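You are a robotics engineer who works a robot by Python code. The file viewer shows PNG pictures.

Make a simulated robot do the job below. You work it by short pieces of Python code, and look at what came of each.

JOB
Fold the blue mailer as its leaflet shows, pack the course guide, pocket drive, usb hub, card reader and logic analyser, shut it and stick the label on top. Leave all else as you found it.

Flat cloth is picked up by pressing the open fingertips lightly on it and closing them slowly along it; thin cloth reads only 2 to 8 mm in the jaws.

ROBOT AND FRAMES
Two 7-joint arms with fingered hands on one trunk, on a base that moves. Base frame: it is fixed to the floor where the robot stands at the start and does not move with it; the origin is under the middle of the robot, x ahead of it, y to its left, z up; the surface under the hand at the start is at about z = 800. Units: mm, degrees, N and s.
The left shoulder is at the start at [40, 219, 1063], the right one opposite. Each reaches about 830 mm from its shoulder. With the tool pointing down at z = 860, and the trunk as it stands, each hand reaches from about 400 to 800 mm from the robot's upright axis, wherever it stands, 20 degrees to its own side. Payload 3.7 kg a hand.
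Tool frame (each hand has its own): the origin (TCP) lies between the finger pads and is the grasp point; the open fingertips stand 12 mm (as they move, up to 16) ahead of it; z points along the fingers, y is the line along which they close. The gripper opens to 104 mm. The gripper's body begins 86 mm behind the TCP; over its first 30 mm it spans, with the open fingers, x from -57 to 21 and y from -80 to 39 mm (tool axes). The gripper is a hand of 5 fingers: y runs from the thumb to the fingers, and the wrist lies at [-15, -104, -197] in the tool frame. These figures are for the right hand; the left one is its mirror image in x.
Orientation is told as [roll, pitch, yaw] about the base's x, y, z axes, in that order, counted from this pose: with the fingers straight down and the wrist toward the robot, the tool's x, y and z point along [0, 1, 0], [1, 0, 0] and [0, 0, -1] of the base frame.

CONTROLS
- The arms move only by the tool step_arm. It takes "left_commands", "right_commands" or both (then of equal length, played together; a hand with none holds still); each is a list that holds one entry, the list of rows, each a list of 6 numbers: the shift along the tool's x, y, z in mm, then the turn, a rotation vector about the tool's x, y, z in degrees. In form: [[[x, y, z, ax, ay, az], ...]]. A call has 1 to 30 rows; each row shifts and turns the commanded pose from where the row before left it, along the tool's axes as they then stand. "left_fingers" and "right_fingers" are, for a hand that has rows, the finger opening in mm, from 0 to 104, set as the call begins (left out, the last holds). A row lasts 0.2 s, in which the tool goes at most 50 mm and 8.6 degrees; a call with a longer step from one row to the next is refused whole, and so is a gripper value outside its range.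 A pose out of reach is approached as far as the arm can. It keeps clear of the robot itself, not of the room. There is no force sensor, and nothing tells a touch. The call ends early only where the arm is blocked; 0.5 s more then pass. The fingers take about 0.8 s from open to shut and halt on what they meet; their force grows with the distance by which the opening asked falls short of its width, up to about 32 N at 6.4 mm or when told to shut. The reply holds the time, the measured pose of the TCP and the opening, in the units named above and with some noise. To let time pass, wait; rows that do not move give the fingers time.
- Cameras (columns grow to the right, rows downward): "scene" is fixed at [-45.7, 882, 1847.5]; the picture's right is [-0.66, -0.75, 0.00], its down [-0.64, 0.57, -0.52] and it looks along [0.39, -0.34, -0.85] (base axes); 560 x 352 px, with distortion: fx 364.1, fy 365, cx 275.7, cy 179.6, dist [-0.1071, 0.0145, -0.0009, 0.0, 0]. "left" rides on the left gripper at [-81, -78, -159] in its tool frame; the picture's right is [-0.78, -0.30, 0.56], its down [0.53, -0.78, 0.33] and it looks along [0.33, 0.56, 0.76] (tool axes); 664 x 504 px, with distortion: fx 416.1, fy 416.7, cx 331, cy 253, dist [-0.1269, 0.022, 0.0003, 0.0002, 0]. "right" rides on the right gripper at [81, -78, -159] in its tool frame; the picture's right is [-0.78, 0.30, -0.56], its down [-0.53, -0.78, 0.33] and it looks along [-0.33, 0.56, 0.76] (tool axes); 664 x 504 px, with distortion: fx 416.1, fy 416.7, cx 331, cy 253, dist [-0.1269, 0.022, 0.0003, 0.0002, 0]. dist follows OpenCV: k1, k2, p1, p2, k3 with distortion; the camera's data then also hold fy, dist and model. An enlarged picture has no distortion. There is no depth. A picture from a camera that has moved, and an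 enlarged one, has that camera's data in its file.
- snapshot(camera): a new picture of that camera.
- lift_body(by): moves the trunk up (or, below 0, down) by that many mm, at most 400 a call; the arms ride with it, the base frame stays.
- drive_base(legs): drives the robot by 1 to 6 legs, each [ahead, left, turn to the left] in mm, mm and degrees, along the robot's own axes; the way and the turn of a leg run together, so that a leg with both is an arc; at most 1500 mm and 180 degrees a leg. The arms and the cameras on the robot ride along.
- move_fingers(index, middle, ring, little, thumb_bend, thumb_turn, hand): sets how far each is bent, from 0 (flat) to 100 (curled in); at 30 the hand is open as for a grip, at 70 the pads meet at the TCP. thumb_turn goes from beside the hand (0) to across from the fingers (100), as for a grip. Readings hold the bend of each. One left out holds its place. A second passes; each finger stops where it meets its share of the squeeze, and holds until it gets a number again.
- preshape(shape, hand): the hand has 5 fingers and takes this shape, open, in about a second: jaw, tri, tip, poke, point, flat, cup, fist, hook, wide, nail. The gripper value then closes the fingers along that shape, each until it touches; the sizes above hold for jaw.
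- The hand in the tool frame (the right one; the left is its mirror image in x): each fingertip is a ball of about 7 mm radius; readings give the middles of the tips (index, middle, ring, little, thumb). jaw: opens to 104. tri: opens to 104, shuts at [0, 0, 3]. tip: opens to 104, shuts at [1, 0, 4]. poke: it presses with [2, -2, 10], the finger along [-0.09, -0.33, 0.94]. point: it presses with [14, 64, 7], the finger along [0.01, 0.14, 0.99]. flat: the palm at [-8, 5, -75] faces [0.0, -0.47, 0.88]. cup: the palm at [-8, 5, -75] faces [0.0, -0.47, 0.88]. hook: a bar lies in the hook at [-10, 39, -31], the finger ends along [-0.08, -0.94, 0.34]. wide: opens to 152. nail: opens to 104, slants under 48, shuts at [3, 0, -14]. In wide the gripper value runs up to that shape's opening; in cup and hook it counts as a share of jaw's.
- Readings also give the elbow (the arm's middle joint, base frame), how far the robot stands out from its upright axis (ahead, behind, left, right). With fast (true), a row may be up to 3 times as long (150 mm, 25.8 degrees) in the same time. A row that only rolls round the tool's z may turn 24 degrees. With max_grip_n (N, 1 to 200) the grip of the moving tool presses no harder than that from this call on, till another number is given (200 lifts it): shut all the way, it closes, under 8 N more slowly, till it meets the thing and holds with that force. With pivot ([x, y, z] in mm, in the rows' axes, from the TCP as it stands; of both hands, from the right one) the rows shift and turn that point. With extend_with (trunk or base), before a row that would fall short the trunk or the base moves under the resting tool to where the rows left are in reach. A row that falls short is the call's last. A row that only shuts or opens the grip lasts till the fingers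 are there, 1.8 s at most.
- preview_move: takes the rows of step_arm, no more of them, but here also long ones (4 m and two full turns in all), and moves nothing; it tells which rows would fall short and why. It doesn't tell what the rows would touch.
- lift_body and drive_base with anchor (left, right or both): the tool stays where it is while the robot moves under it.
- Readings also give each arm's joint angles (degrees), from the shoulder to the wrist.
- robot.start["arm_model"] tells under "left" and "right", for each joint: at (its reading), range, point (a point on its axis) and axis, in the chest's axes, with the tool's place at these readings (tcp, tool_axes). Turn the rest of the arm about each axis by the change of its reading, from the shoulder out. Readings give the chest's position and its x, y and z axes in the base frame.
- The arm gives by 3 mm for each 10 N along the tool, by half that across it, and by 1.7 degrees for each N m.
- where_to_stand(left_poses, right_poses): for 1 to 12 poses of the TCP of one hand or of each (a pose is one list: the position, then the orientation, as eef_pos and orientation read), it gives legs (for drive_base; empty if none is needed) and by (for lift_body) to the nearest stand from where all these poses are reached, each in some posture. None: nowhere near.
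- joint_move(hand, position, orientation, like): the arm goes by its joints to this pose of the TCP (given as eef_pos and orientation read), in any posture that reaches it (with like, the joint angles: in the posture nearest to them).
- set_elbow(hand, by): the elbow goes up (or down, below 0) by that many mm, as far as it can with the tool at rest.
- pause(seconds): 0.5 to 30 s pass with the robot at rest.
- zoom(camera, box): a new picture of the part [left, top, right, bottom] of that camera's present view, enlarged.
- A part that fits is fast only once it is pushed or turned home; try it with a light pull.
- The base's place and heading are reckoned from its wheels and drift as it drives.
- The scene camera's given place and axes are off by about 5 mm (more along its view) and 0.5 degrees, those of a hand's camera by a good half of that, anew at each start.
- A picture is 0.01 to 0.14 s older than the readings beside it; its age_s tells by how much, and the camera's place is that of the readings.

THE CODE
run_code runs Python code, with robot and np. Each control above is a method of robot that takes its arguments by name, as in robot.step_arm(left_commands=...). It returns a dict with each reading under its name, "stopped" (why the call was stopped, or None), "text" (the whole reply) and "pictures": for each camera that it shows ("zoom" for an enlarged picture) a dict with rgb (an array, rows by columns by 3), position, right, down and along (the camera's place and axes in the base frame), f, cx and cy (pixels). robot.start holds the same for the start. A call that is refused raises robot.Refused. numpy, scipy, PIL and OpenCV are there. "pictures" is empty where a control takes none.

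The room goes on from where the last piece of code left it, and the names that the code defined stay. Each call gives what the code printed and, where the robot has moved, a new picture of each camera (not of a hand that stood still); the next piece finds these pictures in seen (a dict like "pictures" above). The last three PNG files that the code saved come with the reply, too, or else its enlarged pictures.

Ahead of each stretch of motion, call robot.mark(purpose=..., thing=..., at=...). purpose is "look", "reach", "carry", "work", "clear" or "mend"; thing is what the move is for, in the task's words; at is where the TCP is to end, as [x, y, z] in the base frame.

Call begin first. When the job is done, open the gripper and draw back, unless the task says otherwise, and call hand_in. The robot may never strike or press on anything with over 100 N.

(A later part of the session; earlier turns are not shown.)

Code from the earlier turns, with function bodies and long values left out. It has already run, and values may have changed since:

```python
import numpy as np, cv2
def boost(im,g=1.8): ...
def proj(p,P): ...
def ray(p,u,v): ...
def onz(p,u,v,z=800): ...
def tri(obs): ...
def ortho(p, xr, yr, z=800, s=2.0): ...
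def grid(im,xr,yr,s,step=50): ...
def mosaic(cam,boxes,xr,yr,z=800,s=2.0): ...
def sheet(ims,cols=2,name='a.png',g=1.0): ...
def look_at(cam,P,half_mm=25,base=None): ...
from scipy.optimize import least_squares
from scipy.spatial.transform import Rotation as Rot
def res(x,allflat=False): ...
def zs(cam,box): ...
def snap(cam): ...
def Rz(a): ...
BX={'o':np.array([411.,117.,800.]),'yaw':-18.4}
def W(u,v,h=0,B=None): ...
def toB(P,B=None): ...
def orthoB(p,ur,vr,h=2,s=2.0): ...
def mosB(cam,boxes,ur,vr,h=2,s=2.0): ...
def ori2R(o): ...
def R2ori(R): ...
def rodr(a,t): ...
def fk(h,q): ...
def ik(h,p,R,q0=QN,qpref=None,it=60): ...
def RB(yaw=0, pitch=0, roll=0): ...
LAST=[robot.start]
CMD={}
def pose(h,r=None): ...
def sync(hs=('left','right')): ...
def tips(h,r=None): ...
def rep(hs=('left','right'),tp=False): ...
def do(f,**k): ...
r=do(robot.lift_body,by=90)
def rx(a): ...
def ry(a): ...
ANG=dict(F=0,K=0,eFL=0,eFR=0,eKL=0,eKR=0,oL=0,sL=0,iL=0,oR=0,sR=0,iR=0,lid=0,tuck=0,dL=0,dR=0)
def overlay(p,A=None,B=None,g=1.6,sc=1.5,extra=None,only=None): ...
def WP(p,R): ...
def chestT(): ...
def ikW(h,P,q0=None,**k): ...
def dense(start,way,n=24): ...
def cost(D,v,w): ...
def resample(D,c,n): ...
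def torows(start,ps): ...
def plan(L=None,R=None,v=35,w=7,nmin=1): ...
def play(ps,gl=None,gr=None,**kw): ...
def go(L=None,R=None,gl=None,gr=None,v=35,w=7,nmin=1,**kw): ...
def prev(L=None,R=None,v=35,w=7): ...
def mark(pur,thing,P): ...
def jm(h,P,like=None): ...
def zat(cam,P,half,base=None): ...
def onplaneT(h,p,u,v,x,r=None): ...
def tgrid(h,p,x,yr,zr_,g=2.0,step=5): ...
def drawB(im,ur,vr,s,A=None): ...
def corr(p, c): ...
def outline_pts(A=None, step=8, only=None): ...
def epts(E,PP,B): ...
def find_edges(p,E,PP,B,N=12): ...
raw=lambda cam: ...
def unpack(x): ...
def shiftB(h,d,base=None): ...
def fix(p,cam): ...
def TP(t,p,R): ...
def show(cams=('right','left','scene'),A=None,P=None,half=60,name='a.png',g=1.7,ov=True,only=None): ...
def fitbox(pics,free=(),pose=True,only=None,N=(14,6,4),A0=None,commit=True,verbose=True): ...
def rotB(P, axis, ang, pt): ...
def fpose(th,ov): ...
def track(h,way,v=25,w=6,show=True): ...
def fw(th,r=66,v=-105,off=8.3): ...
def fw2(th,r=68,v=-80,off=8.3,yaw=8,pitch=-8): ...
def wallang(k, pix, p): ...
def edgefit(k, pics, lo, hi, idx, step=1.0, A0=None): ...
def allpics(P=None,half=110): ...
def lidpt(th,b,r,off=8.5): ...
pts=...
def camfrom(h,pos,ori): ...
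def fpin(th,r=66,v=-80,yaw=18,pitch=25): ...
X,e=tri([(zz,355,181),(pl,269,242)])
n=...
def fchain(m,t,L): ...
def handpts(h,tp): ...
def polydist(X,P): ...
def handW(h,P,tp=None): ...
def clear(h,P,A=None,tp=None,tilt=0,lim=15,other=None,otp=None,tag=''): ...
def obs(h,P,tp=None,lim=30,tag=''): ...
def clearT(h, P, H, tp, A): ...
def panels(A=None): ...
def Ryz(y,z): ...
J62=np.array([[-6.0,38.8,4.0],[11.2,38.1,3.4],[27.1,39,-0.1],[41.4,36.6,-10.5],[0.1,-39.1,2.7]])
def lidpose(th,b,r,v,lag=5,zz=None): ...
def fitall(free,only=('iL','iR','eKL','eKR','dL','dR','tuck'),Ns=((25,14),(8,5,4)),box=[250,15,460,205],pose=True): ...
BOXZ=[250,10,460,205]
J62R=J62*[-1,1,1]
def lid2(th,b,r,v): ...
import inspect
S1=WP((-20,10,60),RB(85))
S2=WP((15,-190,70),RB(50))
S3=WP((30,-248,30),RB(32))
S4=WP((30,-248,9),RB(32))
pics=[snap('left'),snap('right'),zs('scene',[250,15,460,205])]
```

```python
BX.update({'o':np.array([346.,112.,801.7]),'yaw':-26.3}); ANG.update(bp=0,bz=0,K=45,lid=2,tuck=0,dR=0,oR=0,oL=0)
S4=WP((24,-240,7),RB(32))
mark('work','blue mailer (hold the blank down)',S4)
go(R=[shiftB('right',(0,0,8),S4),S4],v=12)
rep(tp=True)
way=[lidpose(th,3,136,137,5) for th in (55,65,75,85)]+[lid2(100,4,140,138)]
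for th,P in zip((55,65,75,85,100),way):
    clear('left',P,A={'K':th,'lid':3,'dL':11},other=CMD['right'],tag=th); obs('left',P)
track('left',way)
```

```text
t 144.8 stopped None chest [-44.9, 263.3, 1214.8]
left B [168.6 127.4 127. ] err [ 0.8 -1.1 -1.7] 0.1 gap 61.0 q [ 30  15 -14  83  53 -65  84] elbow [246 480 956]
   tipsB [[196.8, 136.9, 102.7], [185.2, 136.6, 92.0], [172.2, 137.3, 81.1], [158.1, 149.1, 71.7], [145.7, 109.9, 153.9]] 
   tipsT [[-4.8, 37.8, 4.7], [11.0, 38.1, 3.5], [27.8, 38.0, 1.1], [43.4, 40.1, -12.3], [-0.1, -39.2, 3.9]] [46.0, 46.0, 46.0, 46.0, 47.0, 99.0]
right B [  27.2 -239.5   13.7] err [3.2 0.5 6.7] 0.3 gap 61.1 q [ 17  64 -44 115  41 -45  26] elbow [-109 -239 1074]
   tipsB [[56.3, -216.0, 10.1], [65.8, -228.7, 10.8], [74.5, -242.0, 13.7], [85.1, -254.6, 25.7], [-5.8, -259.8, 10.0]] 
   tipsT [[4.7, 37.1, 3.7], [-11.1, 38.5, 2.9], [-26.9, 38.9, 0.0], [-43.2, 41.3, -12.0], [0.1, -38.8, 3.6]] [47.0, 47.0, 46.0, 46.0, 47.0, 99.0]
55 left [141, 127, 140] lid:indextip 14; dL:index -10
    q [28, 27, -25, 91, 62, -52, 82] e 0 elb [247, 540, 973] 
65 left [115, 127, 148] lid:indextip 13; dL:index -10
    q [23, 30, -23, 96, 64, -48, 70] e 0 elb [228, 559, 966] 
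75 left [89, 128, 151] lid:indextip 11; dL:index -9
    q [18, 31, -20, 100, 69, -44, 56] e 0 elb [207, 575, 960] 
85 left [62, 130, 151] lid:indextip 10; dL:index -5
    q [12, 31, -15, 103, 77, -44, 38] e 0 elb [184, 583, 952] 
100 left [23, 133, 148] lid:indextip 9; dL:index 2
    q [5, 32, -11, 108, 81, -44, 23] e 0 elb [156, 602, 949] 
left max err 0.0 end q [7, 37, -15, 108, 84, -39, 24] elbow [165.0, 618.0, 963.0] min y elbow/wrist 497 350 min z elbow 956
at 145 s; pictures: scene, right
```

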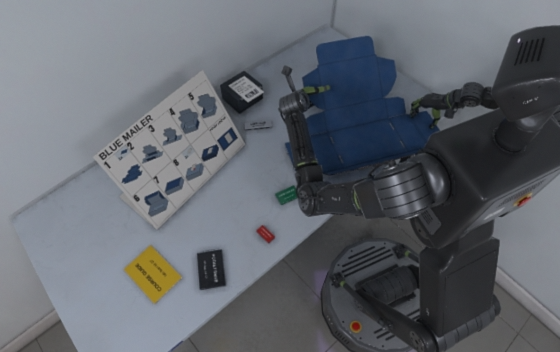

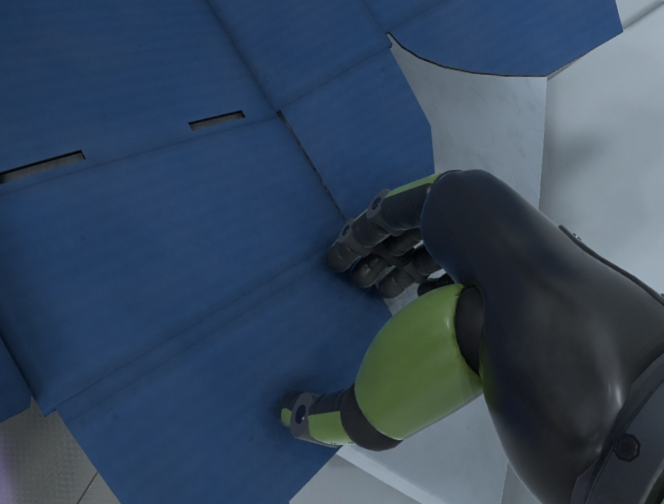

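```python
mark('work','blue mailer (back wall up)',way[-1])
go(L=way,v=22,w=6)
rep(tp=True)
ANG['K']=100
show()
```

```text
t 147.4 stopped None chest [-45.6, 264.6, 1214.4]
left B [ 23.6 132.3 146.7] err [ 0.9 -0.6 -1.4] 0.1 gap 61.1 q [  5  30  -9 109  79 -47  23] elbow [148 590 943]
   tipsB [[61.5, 129.5, 152.5], [62.3, 137.2, 138.7], [62.7, 146.5, 124.5], [63.8, 165.3, 116.1], [-14.8, 125.1, 141.6]] 
   tipsT [[-4.8, 37.8, 4.7], [11.0, 38.1, 3.5], [27.8, 38.0, 1.1], [43.4, 40.1, -12.3], [-0.1, -39.2, 3.9]] [46.0, 46.0, 46.0, 46.0, 47.0, 99.0]
right B [  26.9 -237.9   12.7] err [2.9 2.1 5.7] 0.5 gap 61.2 q [ 17  64 -45 115  41 -45  25] elbow [-109 -239 1074]
   tipsB [[55.2, -213.1, 9.3], [65.9, -226.7, 9.7], [74.1, -240.0, 13.1], [84.7, -252.6, 25.1], [-5.9, -258.4, 9.7]] 
   tipsT [[6.0, 37.1, 3.7], [-11.2, 39.0, 3.4], [-26.9, 38.9, 0.0], [-43.2, 41.3, -12.0], [0.1, -38.7, 2.7]] [46.0, 46.0, 46.0, 46.0, 47.0, 99.0]
at 147 s; pictures: scene, left, a.png
```

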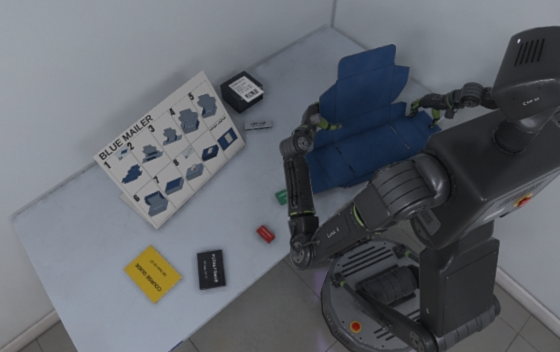

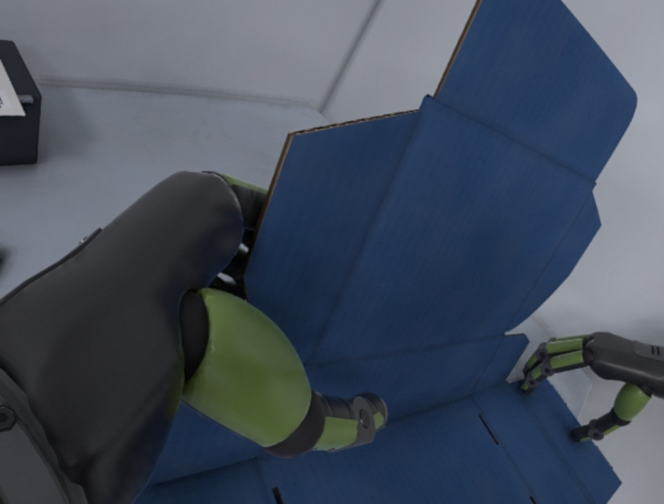

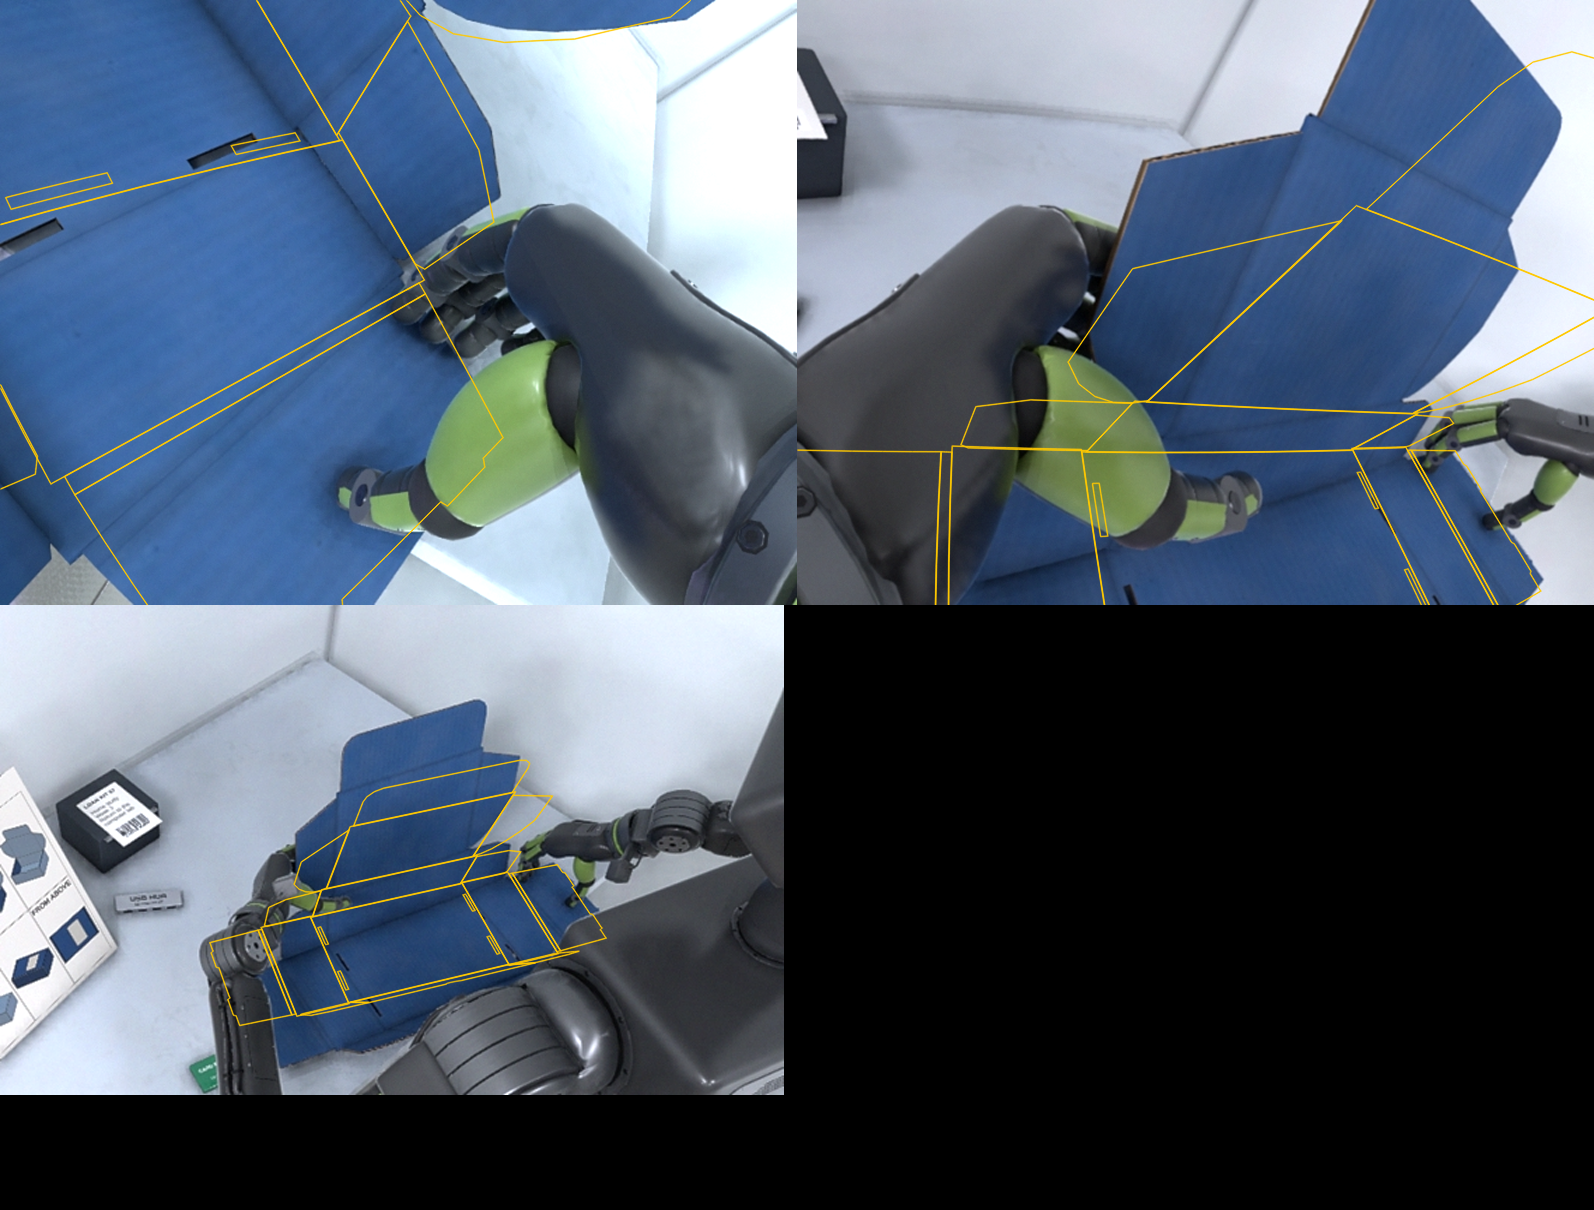

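```python
piv=W(28,-236,0); dy=8.5
BX['o']=piv+Rz(dy)@(BX['o']-piv); BX['yaw']+=dy; ANG['K']=76
pics=[snap('left'),snap('right'),zs('scene',[250,15,460,205])]
for N in ((30,20),(14,8,5,4)):
    fitbox(pics,free=('K','lid','tuck','dL','dR'),only=['iL','iR','eKL','eKR','dL','dR','tuck','slot'],N=N)
print(BX,ANG)
show()
```

```text
fit [80, 15, 137] rms 6.29 shiftB [ 4.4 -4.7] dyaw -1.92 {'K': np.float64(79.4), 'lid': np.float64(-5.2), 'tuck': np.float64(4.8), 'dL': np.float64(24.2), 'dR': np.float64(-5.6)}
fit [61, 17, 103] rms 2.12 shiftB [2.8 2.6] dyaw -0.46 {'K': np.float64(81.0), 'lid': np.float64(-6.5), 'tuck': np.float64(1.9), 'dL': np.float64(26.6), 'dR': np.float64(-6.3)}
{'o': array([318.21672908, 116.956314  , 801.7       ]), 'yaw': np.float64(-20.178536968047222)} {'F': 55.0, 'K': np.float64(81.04542469207531), 'eFL': 0, 'eFR': 0, 'eKL': 0, 'eKR': 0, 'oL': 0, 'sL': 0, 'iL': 0, 'oR': 0, 'sR': 0, 'iR': 0, 'lid': np.float64(-6.522835907966446), 'tuck': np.float64(1.9437674901770015), 'dL': np.float64(26.58626825960469), 'dR': np.float64(-6.323410930267009), 'bz': 0, 'bp': 0, 'br': 0}
at 147 s; pictures: a.png
```

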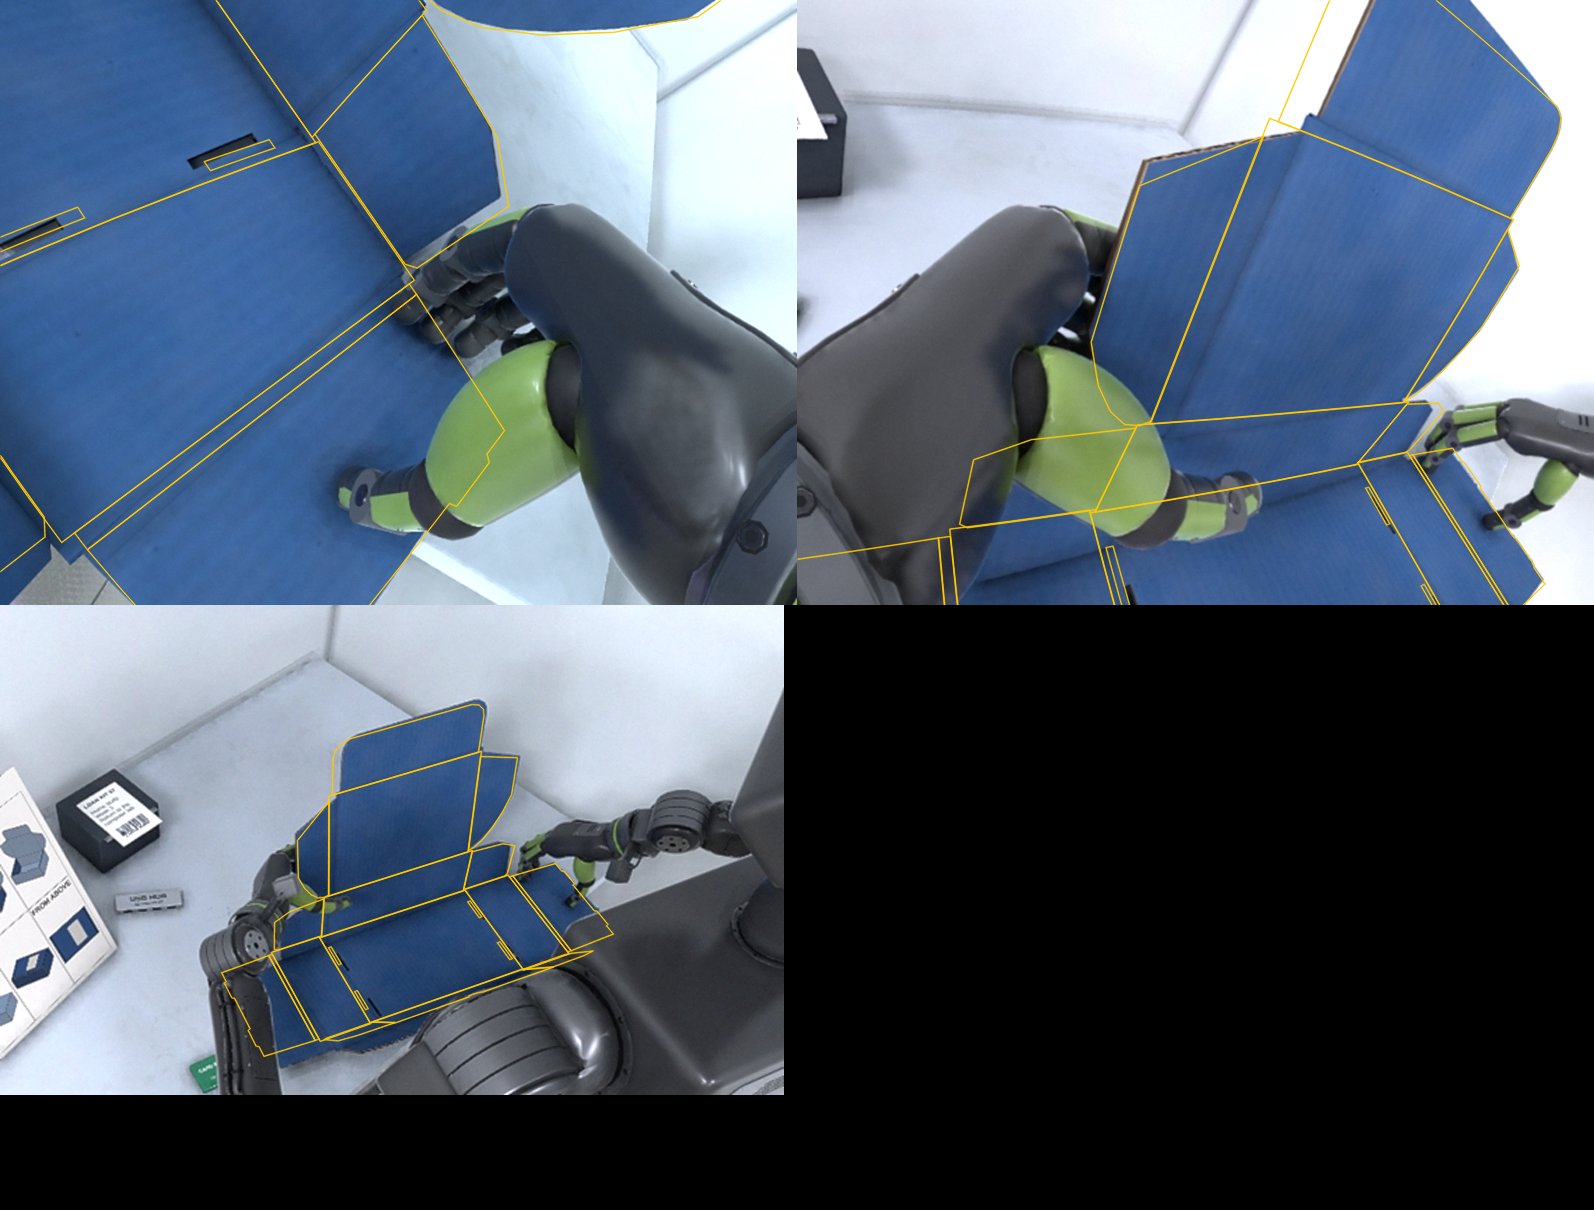

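```python
pl,pr=snap('left'),snap('right'); ps=zs('scene',BOXZ)
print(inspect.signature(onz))
def g(p,uv,h=2.5): return onz(p,uv,801.7+h)
pts={'Rback_far':g(pr,(252/1.2,138/1.2)),'Rback_near':g(pr,(190/1.2,163/1.2)),'Rfront_far':g(pr,(60/1.2,223/1.2)),
     'Lback_far(l)':g(pl,(277,488)),'Rback_far(l)':g(pl,(481,415)),'Rback_near(l)':g(pl,(497,443)),
     'Lback_mid(s)':g(ps,(343/1.4,(962-605)/1.4)),'Lfront_mid(s)':g(ps,(375/1.4,(1006-605)/1.4)),'Rfront_mid(s)':g(ps,(512/1.4,(950-605)/1.4))}
for k,v in pts.items(): print(k,np.round(v),toB(v).round(1))
```

```text
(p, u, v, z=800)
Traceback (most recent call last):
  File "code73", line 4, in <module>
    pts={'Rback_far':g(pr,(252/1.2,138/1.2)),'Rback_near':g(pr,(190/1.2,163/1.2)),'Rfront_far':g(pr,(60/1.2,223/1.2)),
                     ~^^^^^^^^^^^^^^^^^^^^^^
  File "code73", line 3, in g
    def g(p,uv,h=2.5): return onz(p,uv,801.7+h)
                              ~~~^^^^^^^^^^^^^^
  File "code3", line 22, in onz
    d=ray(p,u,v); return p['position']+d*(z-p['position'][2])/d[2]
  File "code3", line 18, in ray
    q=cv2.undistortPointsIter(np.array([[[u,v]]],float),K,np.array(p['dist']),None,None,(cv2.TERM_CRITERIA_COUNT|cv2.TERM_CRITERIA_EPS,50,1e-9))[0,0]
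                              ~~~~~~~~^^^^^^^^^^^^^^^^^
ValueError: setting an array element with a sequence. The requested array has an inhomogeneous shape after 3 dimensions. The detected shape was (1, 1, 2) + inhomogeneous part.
at 147 s; pictures: 580_zoom.png
```

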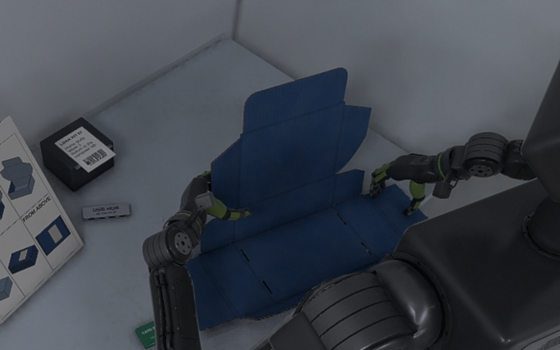

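```python
def g(p,uv,h=2.5): return onz(p,uv[0],uv[1],801.7+h)
pts={'Rback_far':g(pr,(252/1.2,138/1.2)),'Rback_near':g(pr,(190/1.2,163/1.2)),'Rfront_far':g(pr,(60/1.2,223/1.2)),
     'Lback_far(l)':g(pl,(277,488)),'Rback_far(l)':g(pl,(481,415)),'Rback_near(l)':g(pl,(497,443)),
     'Lback_mid(s)':g(ps,(245,255)),'Lfront_mid(s)':g(ps,(267,287)),'Rfront_mid(s)':g(ps,(365,247))}
for k,v in pts.items(): print(k,np.round(v),toB(v).round(1))
mod=np.array([(60,-120.3),(26,-120.3),(-26,-120.3),(60,120.3),(60,-120.3),(26,-120.3),(43,120.3),(-43,120.3),(-43,-120.3)])
obsv=np.array([v[:2] for v in pts.values()])
s=least_squares(lambda x:((mod@Rz(x[2])[:2,:2].T+x[:2])-obsv).ravel(),[318,117,-18]); print(s.x,s.fun.round(1))
BX['o']=np.r_[s.x[:2],801.7]; BX['yaw']=s.x[2]; ANG.update(K=74,lid=0,dL=15,dR=0,tuck=0)
pics=[pl,pr,zs('scene',[250,15,460,205])]
fitbox(pics,free=('K','lid','tuck','dL','dR'),only=['dL','dR','tuck','eKR'],N=(25,14),pose=False)
fitbox(pics,free=('K','lid','tuck','dL','dR'),only=['iL','iR','eKL','eKR','dL','dR','tuck','slot'],N=(8,5,4))
print(BX,ANG)
show()
```

```text
Rback_far [327.  -8. 804.] [  51.5 -114.7    2.5]
Rback_near [296.   1. 804.] [  19.5 -116.4    2.5]
Rfront_far [245.  15. 804.] [ -33.8 -120.7    2.5]
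Lback_far(l) [391. 212. 804.] [ 35.3 114.2   2.5]
Rback_far(l) [323. -12. 804.] [  48.7 -119.6    2.5]
Rback_near(l) [294.  -2. 804.] [  18.4 -119.5    2.5]
Lback_mid(s) [382. 215. 804.] [ 25.8 113.4   2.5]
Lfront_mid(s) [298. 240. 804.] [-61.5 108.3   2.5]
Rfront_mid(s) [229.  14. 804.] [ -48.3 -127.2    2.5]
[303.79928397 118.60518465 -17.02525255] [-1.1 -5.6 -2.9 -5.  -1.1 -4.1  5.6  4.1  3.3 -1.9 -0.8 -2.5 -1.4  6.5
  0.   6.4 -1.5  2. ]
fit [64, 11, 86] rms 4.45 shiftB [0. 0.] dyaw -0.0 {'K': np.float64(74.2), 'lid': np.float64(1.5), 'tuck': np.float64(3.3), 'dL': np.float64(20.1), 'dR': np.float64(-1.8)}
fit [61, 18, 109] rms 2.48 shiftB [4.4 3.5] dyaw -0.72 {'K': np.float64(76.8), 'lid': np.float64(-0.9), 'tuck': np.float64(-0.5), 'dL': np.float64(24.0), 'dR': np.float64(-2.8)}
{'o': array([309.03133427, 120.62901384, 801.7       ]), 'yaw': np.float64(-17.748956824157343)} {'F': 55.0, 'K': np.float64(76.77682170492861), 'eFL': 0, 'eFR': 0, 'eKL': 0, 'eKR': 0, 'oL': 0, 'sL': 0, 'iL': 0, 'oR': 0, 'sR': 0, 'iR': 0, 'lid': np.float64(-0.9177824666661295), 'tuck': np.float64(-0.5469263822014575), 'dL': np.float64(24.003763916685003), 'dR': np.float64(-2.8048986501608737), 'bz': 0, 'bp': 0, 'br': 0}
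at 147 s; pictures: a.png
```

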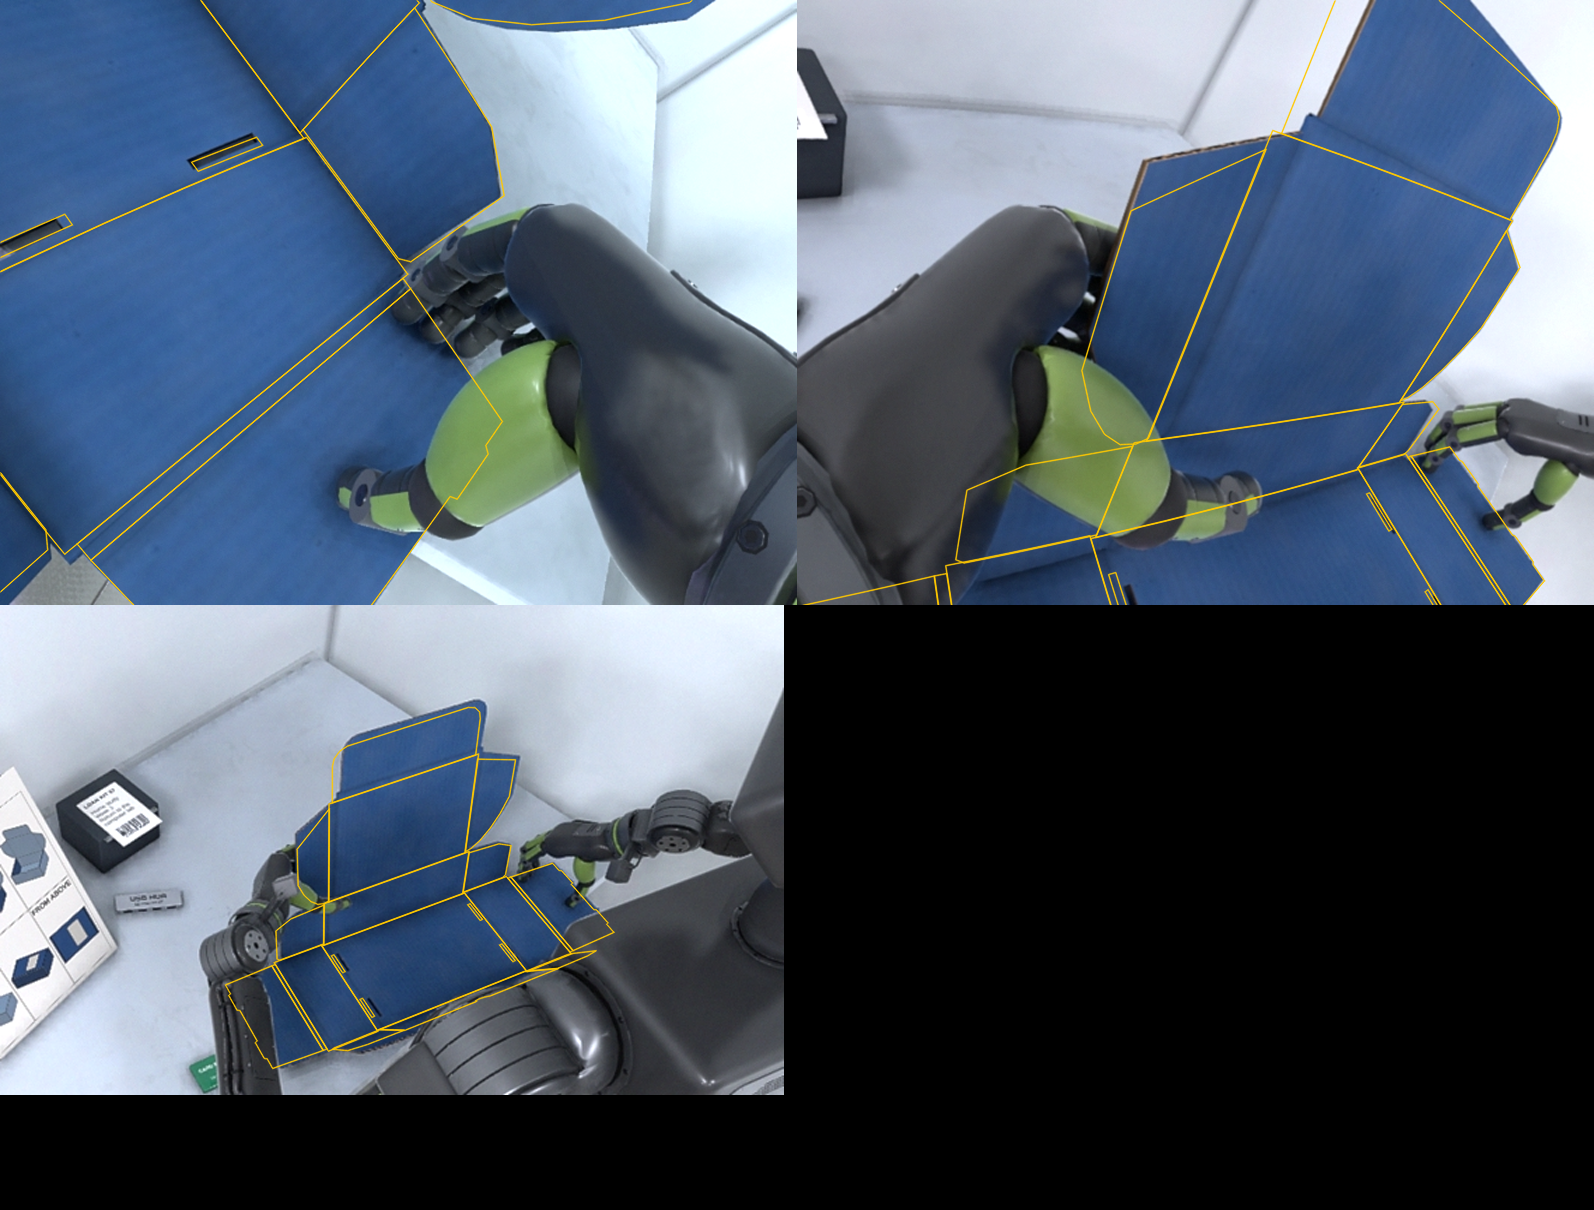

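```python
ANG.update(br=3,bz=6.5,oR=3,dL=15,K=74)
for N in ((20,12),(10,6,4),(6,4)):
    fitbox(pics,free=('K','lid','tuck','dL','dR','br','bz','bp','oR'),only=['iL','iR','eKL','eKR','dL','dR','tuck','slot'],N=N)
print(BX)
show()
```

```text
fit [95, 19, 128] rms 2.59 shiftB [-7.7 -1.1] dyaw 2.02 {'K': np.float64(74.5), 'lid': np.float64(2.0), 'tuck': np.float64(-2.6), 'dL': np.float64(10.0), 'dR': np.float64(-0.3), 'br': np.float64(3.3), 'bz': np.float64(10.2), 'bp': np.float64(1.3), 'oR': np.float64(1.6)}
fit [88, 19, 119] rms 1.17 shiftB [0.2 0.5] dyaw -0.02 {'K': np.float64(74.5), 'lid': np.float64(2.1), 'tuck': np.float64(-3.0), 'dL': np.float64(10.3), 'dR': np.float64(-0.3), 'br': np.float64(3.3), 'bz': np.float64(9.8), 'bp': np.float64(1.1), 'oR': np.float64(1.9)}
fit [88, 19, 119] rms 1.23 shiftB [-0.  0.] dyaw -0.01 {'K': np.float64(74.4), 'lid': np.float64(2.1), 'tuck': np.float64(-3.0), 'dL': np.float64(10.4), 'dR': np.float64(-0.4), 'br': np.float64(3.3), 'bz': np.float64(9.8), 'bp': np.float64(1.1), 'oR': np.float64(1.9)}
{'o': array([301.69341402, 122.39278689, 801.7       ]), 'yaw': np.float64(-15.75656235448974)}
at 147 s; pictures: a.png
```

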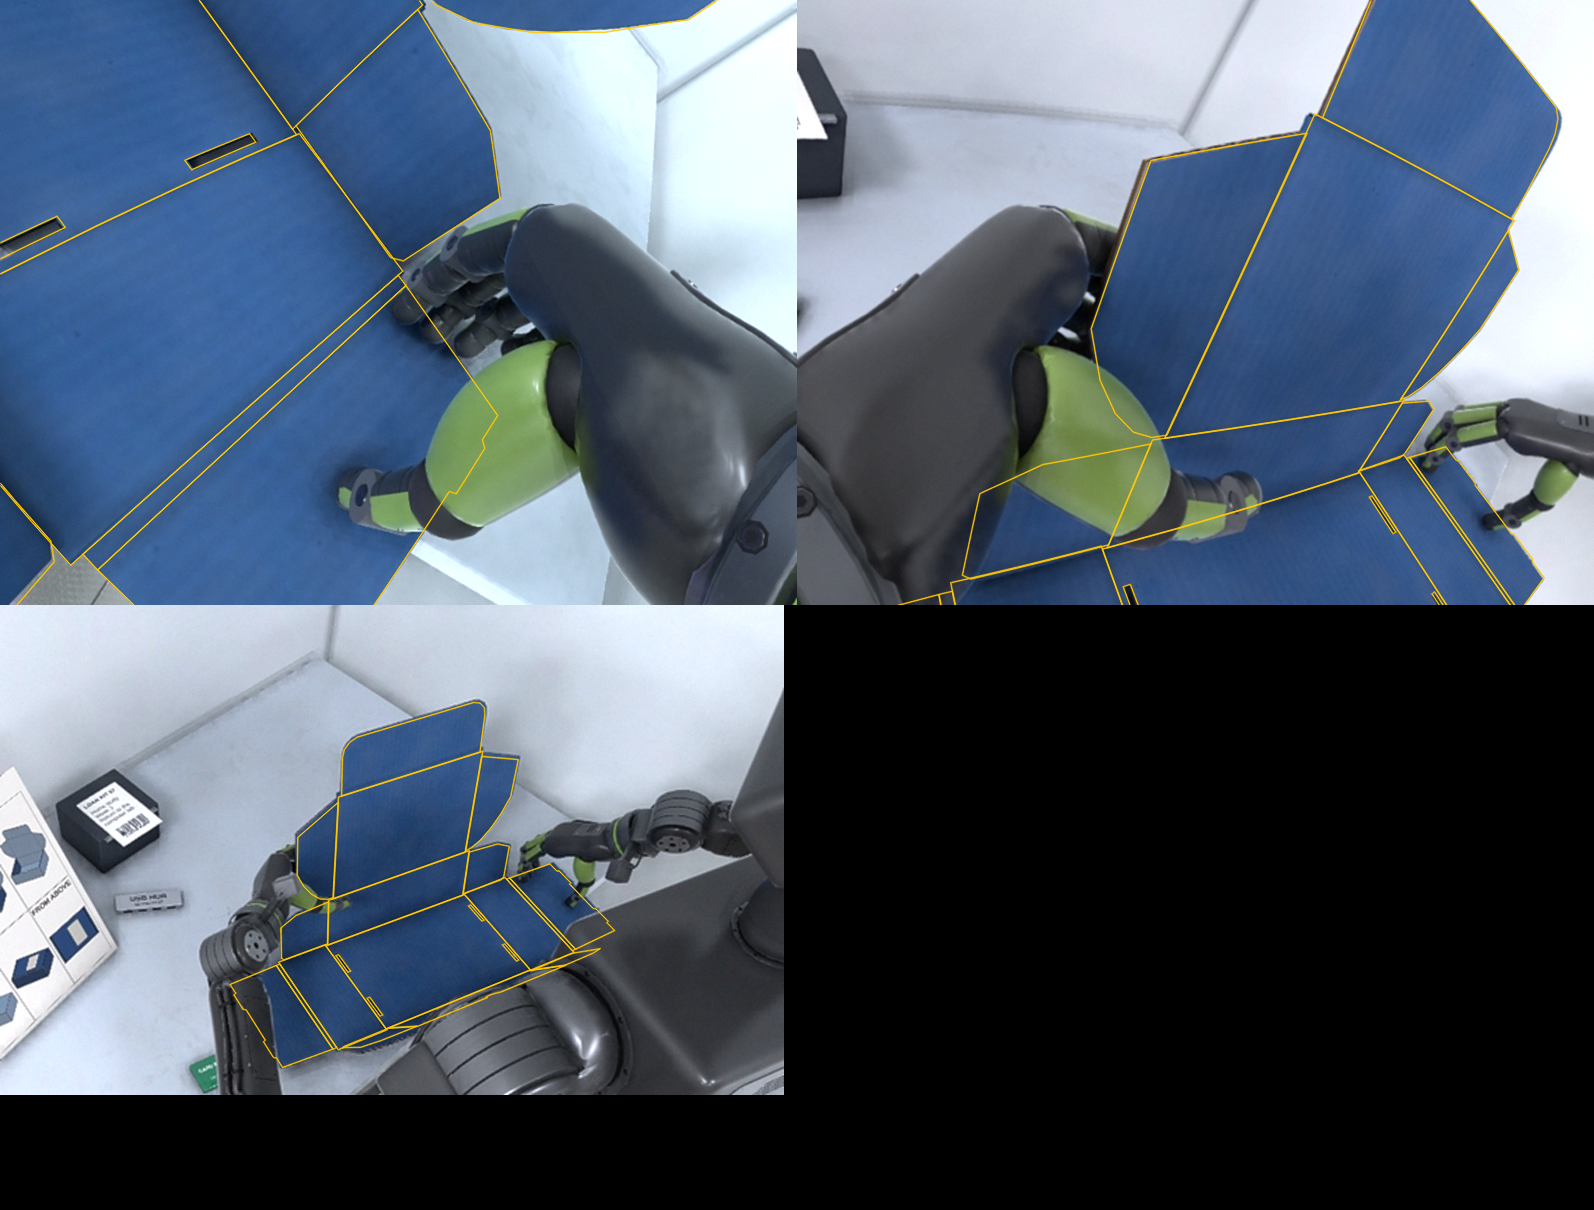

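```python
print('F',edgefit('F',[snap('right'),zs('scene',[290,130,420,210])],25,75,{'F':[1,7]}))
def polyW(name,A=None,B=None):
    B=B or BX; return panels(A)[name]@Rz(B['yaw']).T+B['o']
def kabsch(X,Y):
    a,b=X.mean(0),Y.mean(0); R=Rot.align_vectors(Y-b,X-a)[0].as_matrix(); return R,b-R@a
def ride(P,name,A1=None,B1=None,A0=None,B0=None):
    R,t=kabsch(polyW(name,A0,B0),polyW(name,A1,B1)); return (R@P[0]+t,R@P[1])
def pnormal(Q):
    c=Q.mean(0); n=np.cross(Q-c,np.roll(Q,-1,0)-c).sum(0); return c,n/np.linalg.norm(n)
FL=dict(F=0,K=0,lid=0,tuck=0,dL=0,dR=0,oR=0,oL=0,bz=0,bp=0,br=0)
for k,Q in panels(FL).items(): print(k,Q[:,:2].round(1).tolist(),Q[0,2].round(1))
rep(tp=True)
P=pose('left'); Pf=ride(P,'dL',FL); print('hand on flat flap',toB(Pf[0]).round(1)); print((Rz(BX['yaw']).T@Pf[1]).round(2))
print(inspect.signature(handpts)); n,X,r=handpts('left',LAST[0]['left_fingertips']); 
for a in sorted(set(n)): 
    i=[j for j in range(len(n)) if n[j]==a]; print(a,X[i[0]].round(),X[i[-1]].round(),r[i].max())
```

```text
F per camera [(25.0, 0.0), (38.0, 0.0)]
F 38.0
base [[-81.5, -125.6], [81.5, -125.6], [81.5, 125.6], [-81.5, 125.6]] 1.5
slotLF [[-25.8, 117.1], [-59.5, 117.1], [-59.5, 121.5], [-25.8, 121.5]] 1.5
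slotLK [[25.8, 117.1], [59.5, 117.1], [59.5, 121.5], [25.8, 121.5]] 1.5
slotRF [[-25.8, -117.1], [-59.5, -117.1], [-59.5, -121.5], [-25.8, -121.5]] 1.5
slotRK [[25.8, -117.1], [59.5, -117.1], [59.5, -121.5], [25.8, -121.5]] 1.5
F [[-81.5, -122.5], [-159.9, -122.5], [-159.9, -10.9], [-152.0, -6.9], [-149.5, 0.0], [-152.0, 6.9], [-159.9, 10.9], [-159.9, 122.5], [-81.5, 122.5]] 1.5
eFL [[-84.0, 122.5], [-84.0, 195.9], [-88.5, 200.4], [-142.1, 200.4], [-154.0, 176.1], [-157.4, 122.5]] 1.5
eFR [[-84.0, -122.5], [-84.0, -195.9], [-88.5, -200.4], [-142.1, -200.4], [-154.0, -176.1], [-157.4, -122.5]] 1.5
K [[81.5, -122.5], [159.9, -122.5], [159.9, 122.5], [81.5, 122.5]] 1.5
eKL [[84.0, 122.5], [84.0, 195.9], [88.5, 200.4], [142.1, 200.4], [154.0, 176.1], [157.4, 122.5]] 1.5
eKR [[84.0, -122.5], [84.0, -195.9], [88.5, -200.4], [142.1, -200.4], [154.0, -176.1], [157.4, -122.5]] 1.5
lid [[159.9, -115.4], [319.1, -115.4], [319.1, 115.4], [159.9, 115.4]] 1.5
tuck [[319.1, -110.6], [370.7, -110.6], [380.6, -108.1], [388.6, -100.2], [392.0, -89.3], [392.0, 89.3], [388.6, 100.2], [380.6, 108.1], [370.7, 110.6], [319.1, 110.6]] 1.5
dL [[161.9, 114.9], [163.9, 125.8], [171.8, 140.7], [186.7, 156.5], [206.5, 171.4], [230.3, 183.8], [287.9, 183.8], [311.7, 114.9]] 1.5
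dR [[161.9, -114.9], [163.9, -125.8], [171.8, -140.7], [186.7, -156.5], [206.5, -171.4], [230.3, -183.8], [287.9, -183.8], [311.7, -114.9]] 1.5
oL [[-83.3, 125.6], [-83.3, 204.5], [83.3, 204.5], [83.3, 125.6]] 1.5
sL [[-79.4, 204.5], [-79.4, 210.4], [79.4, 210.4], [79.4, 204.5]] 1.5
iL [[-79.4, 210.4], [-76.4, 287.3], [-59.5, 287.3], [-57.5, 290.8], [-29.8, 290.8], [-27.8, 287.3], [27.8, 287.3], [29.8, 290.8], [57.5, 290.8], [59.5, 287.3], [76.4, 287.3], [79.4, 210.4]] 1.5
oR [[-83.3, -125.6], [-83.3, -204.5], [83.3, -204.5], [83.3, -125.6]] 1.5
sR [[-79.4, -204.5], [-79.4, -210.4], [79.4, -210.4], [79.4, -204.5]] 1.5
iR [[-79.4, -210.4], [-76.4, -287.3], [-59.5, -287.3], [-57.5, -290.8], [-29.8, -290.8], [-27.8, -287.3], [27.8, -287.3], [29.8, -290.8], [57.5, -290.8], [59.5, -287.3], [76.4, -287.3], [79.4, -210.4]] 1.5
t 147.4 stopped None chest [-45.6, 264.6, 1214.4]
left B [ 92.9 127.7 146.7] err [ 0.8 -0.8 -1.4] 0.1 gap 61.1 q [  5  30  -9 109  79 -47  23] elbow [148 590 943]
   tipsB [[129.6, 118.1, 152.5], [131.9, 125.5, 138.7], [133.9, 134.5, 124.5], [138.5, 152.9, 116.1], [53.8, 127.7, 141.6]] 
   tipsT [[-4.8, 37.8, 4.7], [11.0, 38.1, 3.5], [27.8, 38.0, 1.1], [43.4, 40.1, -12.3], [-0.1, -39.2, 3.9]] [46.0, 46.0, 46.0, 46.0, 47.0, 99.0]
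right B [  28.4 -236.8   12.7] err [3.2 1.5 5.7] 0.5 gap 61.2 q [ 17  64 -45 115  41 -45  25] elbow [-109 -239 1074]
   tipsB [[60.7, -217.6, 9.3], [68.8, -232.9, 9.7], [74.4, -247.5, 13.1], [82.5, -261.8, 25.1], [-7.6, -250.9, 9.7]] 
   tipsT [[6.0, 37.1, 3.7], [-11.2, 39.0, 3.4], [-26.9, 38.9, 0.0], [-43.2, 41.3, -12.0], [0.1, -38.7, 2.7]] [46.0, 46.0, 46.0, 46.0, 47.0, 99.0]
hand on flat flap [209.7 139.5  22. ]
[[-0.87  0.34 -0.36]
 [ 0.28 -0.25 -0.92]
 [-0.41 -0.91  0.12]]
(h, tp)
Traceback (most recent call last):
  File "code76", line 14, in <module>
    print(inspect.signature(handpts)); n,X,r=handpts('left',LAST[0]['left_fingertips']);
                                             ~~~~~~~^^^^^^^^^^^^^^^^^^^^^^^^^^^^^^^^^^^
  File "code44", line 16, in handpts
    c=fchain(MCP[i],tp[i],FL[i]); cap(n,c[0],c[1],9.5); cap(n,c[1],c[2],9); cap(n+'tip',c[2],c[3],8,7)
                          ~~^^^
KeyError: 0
at 147 s; pictures: 591_zoom.png
```

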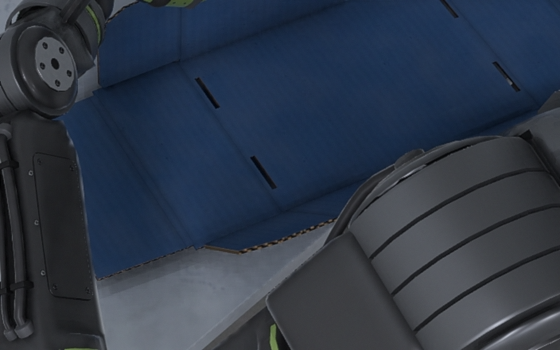

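```python
FLAT=dict(FL)
FL=np.array([[45,27,21],[49,30,22],[46,28,21],[38,23,20.]])
ANG['F']=42
SHUT=[[-6,8.5,4],[11,8.5,4],[27,9.5,0],[42,11,-12],[0,-9,3]]; SHUTR=[[-a,b,c] for a,b,c in SHUT]
def onpanel(name,p,R,A1=None,B1=None):
    return ride(WP(p,R),name,A1,B1,A0=FLAT)
def pivB(pt,dy,B=None):
    B=B or BX; piv=W(*pt,B=B); return {'o':piv+Rz(dy)@(B['o']-piv),'yaw':B['yaw']+dy}
Bnow=dict(BX); Anow=dict(ANG); Bn=pivB((30,-236,0),-6); print(Bn)
for gam,lag in((30,0),(40,10)):
  g_=np.radians(gam); Rp=Ryz((np.sin(np.radians(lag)),0,-np.cos(np.radians(lag))),(-np.sin(g_),-np.cos(g_),0))
  print('gam',gam)
  P0=onpanel('dL',(226,134,1.5),Rp); clear('left',P0,tp=J62,tag='now'); obs('left',P0,J62)
  Ps={K:onpanel('dL',(226,134,1.5),Rp,dict(K=K,lid=2,dL=12,bz=0,bp=0,br=0),Bn) for K in (75,90,105,120,135,150)}
  BX.update(Bn)
  for K,P in Ps.items():
    A=dict(K=K,lid=2,dL=12,bz=0,bp=0,br=0)
    clear('left',P,A,tp=SHUT,tag=K); obs('left',P,SHUT); clear('right',pose('right'),A,lim=25)
  BX.update(Bnow)
```

```text
{'o': array([326.09382457, 117.42312046, 801.7       ]), 'yaw': np.float64(-21.756562354489738)}
gam 30
now left [117, 125, 157] 
    q [22, 40, -27, 116, 49, -58, 79] e 0 elb [225, 613, 992] 
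75 left [113, 134, 142] lid:indextip 7; dL:indextip 0
    q [25, 37, -28, 104, 59, -51, 64] e 0 elb [237, 595, 990] 
 right [28, -237, 13] eKR:middle 15; oR:indextip 3; iR:thumbtip -5; table:indextip 2
90 left [75, 134, 146] lid:indextip 7; dL:indextip 0
    q [8, 35, -17, 114, 53, -41, 53] e 0 elb [167, 607, 956] 
 right [28, -237, 13] eKR:middle 11; oR:indextip 3; iR:thumbtip -5; table:indextip 2
105 left [38, 134, 139] lid:indextip 7; dL:middletip 0
    q [-6, 34, -14, 117, 62, -23, 30] e 0 elb [105, 624, 948] 
 right [28, -237, 13] eKR:index 8; oR:indextip 3; iR:thumbtip -5; table:indextip 2
120 left [4, 134, 123] lid:indextip 7; dL:indextip 0
    q [-18, 12, 2, 114, 99, -34, -32] e 0 elb [10, 546, 914] 
 right [28, -237, 13] eKR:index 4; oR:indextip 3; iR:thumbtip -5; table:indextip 2
135 left [-25, 134, 99] lid:indextip 7; dL:indextip 0; table:wrist 4
    q [-20, -1, 11, 103, 117, -54, -67] e 0 elb [-24, 486, 910] 
 right [28, -237, 13] eKR:index 4; dR:cam 8; oR:indextip 3; iR:thumbtip -5; table:indextip 2
150 left [-47, 134, 68] eFL:thenar -10; lid:indextip 7; dL:indextip 0; table:wrist -66
    q [-16, -5, 17, 86, 127, -74, -89] e 0 elb [-10, 457, 905] reader:palm 25
 right [28, -237, 13] eKR:indextip 6; oR:indextip 3; iR:thumbtip -5; table:indextip 2
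gam 40
now left [117, 125, 157] dL:palm 9
    q [30, 45, -36, 115, 50, -58, 74] e 0 elb [253, 620, 1022] 
75 left [113, 134, 142] lid:indextip 5; dL:indextip -1
    q [31, 40, -34, 104, 59, -53, 58] e 0 elb [258, 599, 1010] 
 right [28, -237, 13] eKR:middle 15; oR:indextip 3; iR:thumbtip -5; table:indextip 2
90 left [75, 134, 146] lid:indextip 5; dL:indextip -1
    q [12, 37, -21, 116, 49, -45, 49] e 0 elb [185, 611, 967] 
 right [28, -237, 13] eKR:middle 11; oR:indextip 3; iR:thumbtip -5; table:indextip 2
105 left [38, 134, 139] lid:indextip 5; dL:indextip -1
    q [-5, 33, -14, 121, 49, -28, 31] e 0 elb [109, 621, 947] 
 right [28, -237, 13] eKR:index 8; oR:indextip 3; iR:thumbtip -5; table:indextip 2
120 left [4, 134, 123] lid:indextip 5; dL:indextip -1
    q [-18, 21, -5, 118, 92, -22, -32] e 0 elb [25, 589, 928] 
 right [28, -237, 13] eKR:index 4; oR:indextip 3; iR:thumbtip -5; table:indextip 2
135 left [-25, 134, 99] lid:indextip 5; dL:indextip -1
    q [-23, 0, 9, 108, 115, -48, -76] e 0 elb [-37, 494, 915] 
 right [28, -237, 13] eKR:index 4; dR:cam 8; oR:indextip 3; iR:thumbtip -5; table:indextip 2
150 left [-47, 134, 68] eFL:thenar -12; lid:indextip 5; dL:indextip -1; table:wrist -53
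    q [-19, -6, 16, 92, 126, -70, -100] e 0 elb [-30, 457, 911] 
 right [28, -237, 13] eKR:indextip 6; oR:indextip 3; iR:thumbtip -5; table:indextip 2
at 147 s; pictures: none, as the robot has not moved
```

```python
g_=np.radians(35); lag=np.radians(8); Rp=Ryz((np.sin(lag),0,-np.cos(lag)),(-np.sin(g_),-np.cos(g_),0))
P0=onpanel('dL',(224,134,1.5),Rp)
prev(L=[P0])
mark('reach','blue mailer (pinch the lid flap)',P0)
go(L=[P0],gl=0,v=8,w=6,nmin=5,max_grip_n=18)
rep(tp=True)
pics=[snap('left'),snap('right'),zs('scene',[250,15,460,205])]
for N in ((20,12),(10,6,4)):
    fitbox(pics,free=('K','lid','tuck','dL','dR','br','bz','bp','oR'),only=['iL','iR','eKL','eKR','dL','dR','tuck','slot'],N=N)
print(BX); show()
```

```text
PREVIEW 4 every row is in reach
left fingertips at the last pose, as now bent (base frame): [[485.0, 197.0, 952.0], [485.0, 209.0, 939.0], [485.0, 222.0, 928.0], [490.0, 241.0, 925.0], [410.0, 214.0, 960.0]]
t 149.1 stopped None chest [-45.2, 264.2, 1214.4]
left B [117.3 124.3 154.8] err [ 0.3 -1.2 -0.3] 0.2 gap 44.8 q [ 17  29 -16 116  46 -68  61] elbow [204 568 954]
   tipsB [[159.7, 122.3, 150.6], [144.8, 131.8, 139.5], [130.8, 144.2, 130.4], [126.1, 162.5, 127.0], [95.9, 118.7, 156.4]] 
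   tipsT [[-6.5, 42.0, 4.2], [10.8, 30.3, 3.9], [28.2, 19.5, 0.2], [43.1, 17.7, -11.7], [-0.5, -21.9, 3.4]] [43.0, 52.0, 61.0, 64.0, 59.0, 100.0]
right B [  29.6 -236.4   13. ] err [4.5 1.9 6. ] 0.5 gap 61.7 q [ 17  64 -45 115  41 -45  26] elbow [-108 -238 1075]
   tipsB [[62.0, -217.2, 9.6], [69.3, -232.8, 8.6], [75.7, -247.2, 13.3], [83.8, -261.5, 25.4], [-6.0, -250.1, 9.7]] 
   tipsT [[6.0, 37.1, 3.7], [-11.2, 38.2, 4.7], [-26.9, 38.9, 0.0], [-43.2, 41.3, -12.0], [0.4, -38.2, 3.0]] [46.0, 46.0, 46.0, 46.0, 46.0, 99.0]
fit [43, 22, 123] rms 4.09 shiftB [-11.   -2.8] dyaw 2.26 {'K': np.float64(63.3), 'lid': np.float64(5.5), 'tuck': np.float64(-4.5), 'dL': np.float64(13.3), 'dR': np.float64(2.7), 'br': np.float64(6.8), 'bz': np.float64(32.0), 'bp': np.float64(6.3), 'oR': np.float64(-1.2)}
fit [42, 23, 110] rms 1.52 shiftB [3.6 0.1] dyaw -0.29 {'K': np.float64(65.7), 'lid': np.float64(2.4), 'tuck': np.float64(-4.6), 'dL': np.float64(11.4), 'dR': np.float64(1.6), 'br': np.float64(6.4), 'bz': np.float64(28.1), 'bp': np.float64(5.4), 'oR': np.float64(-0.1)}
{'o': array([293.83100832, 121.96084238, 801.7       ]), 'yaw': np.float64(-13.783082388819478)}
at 151 s; pictures: scene, left, a.png
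```

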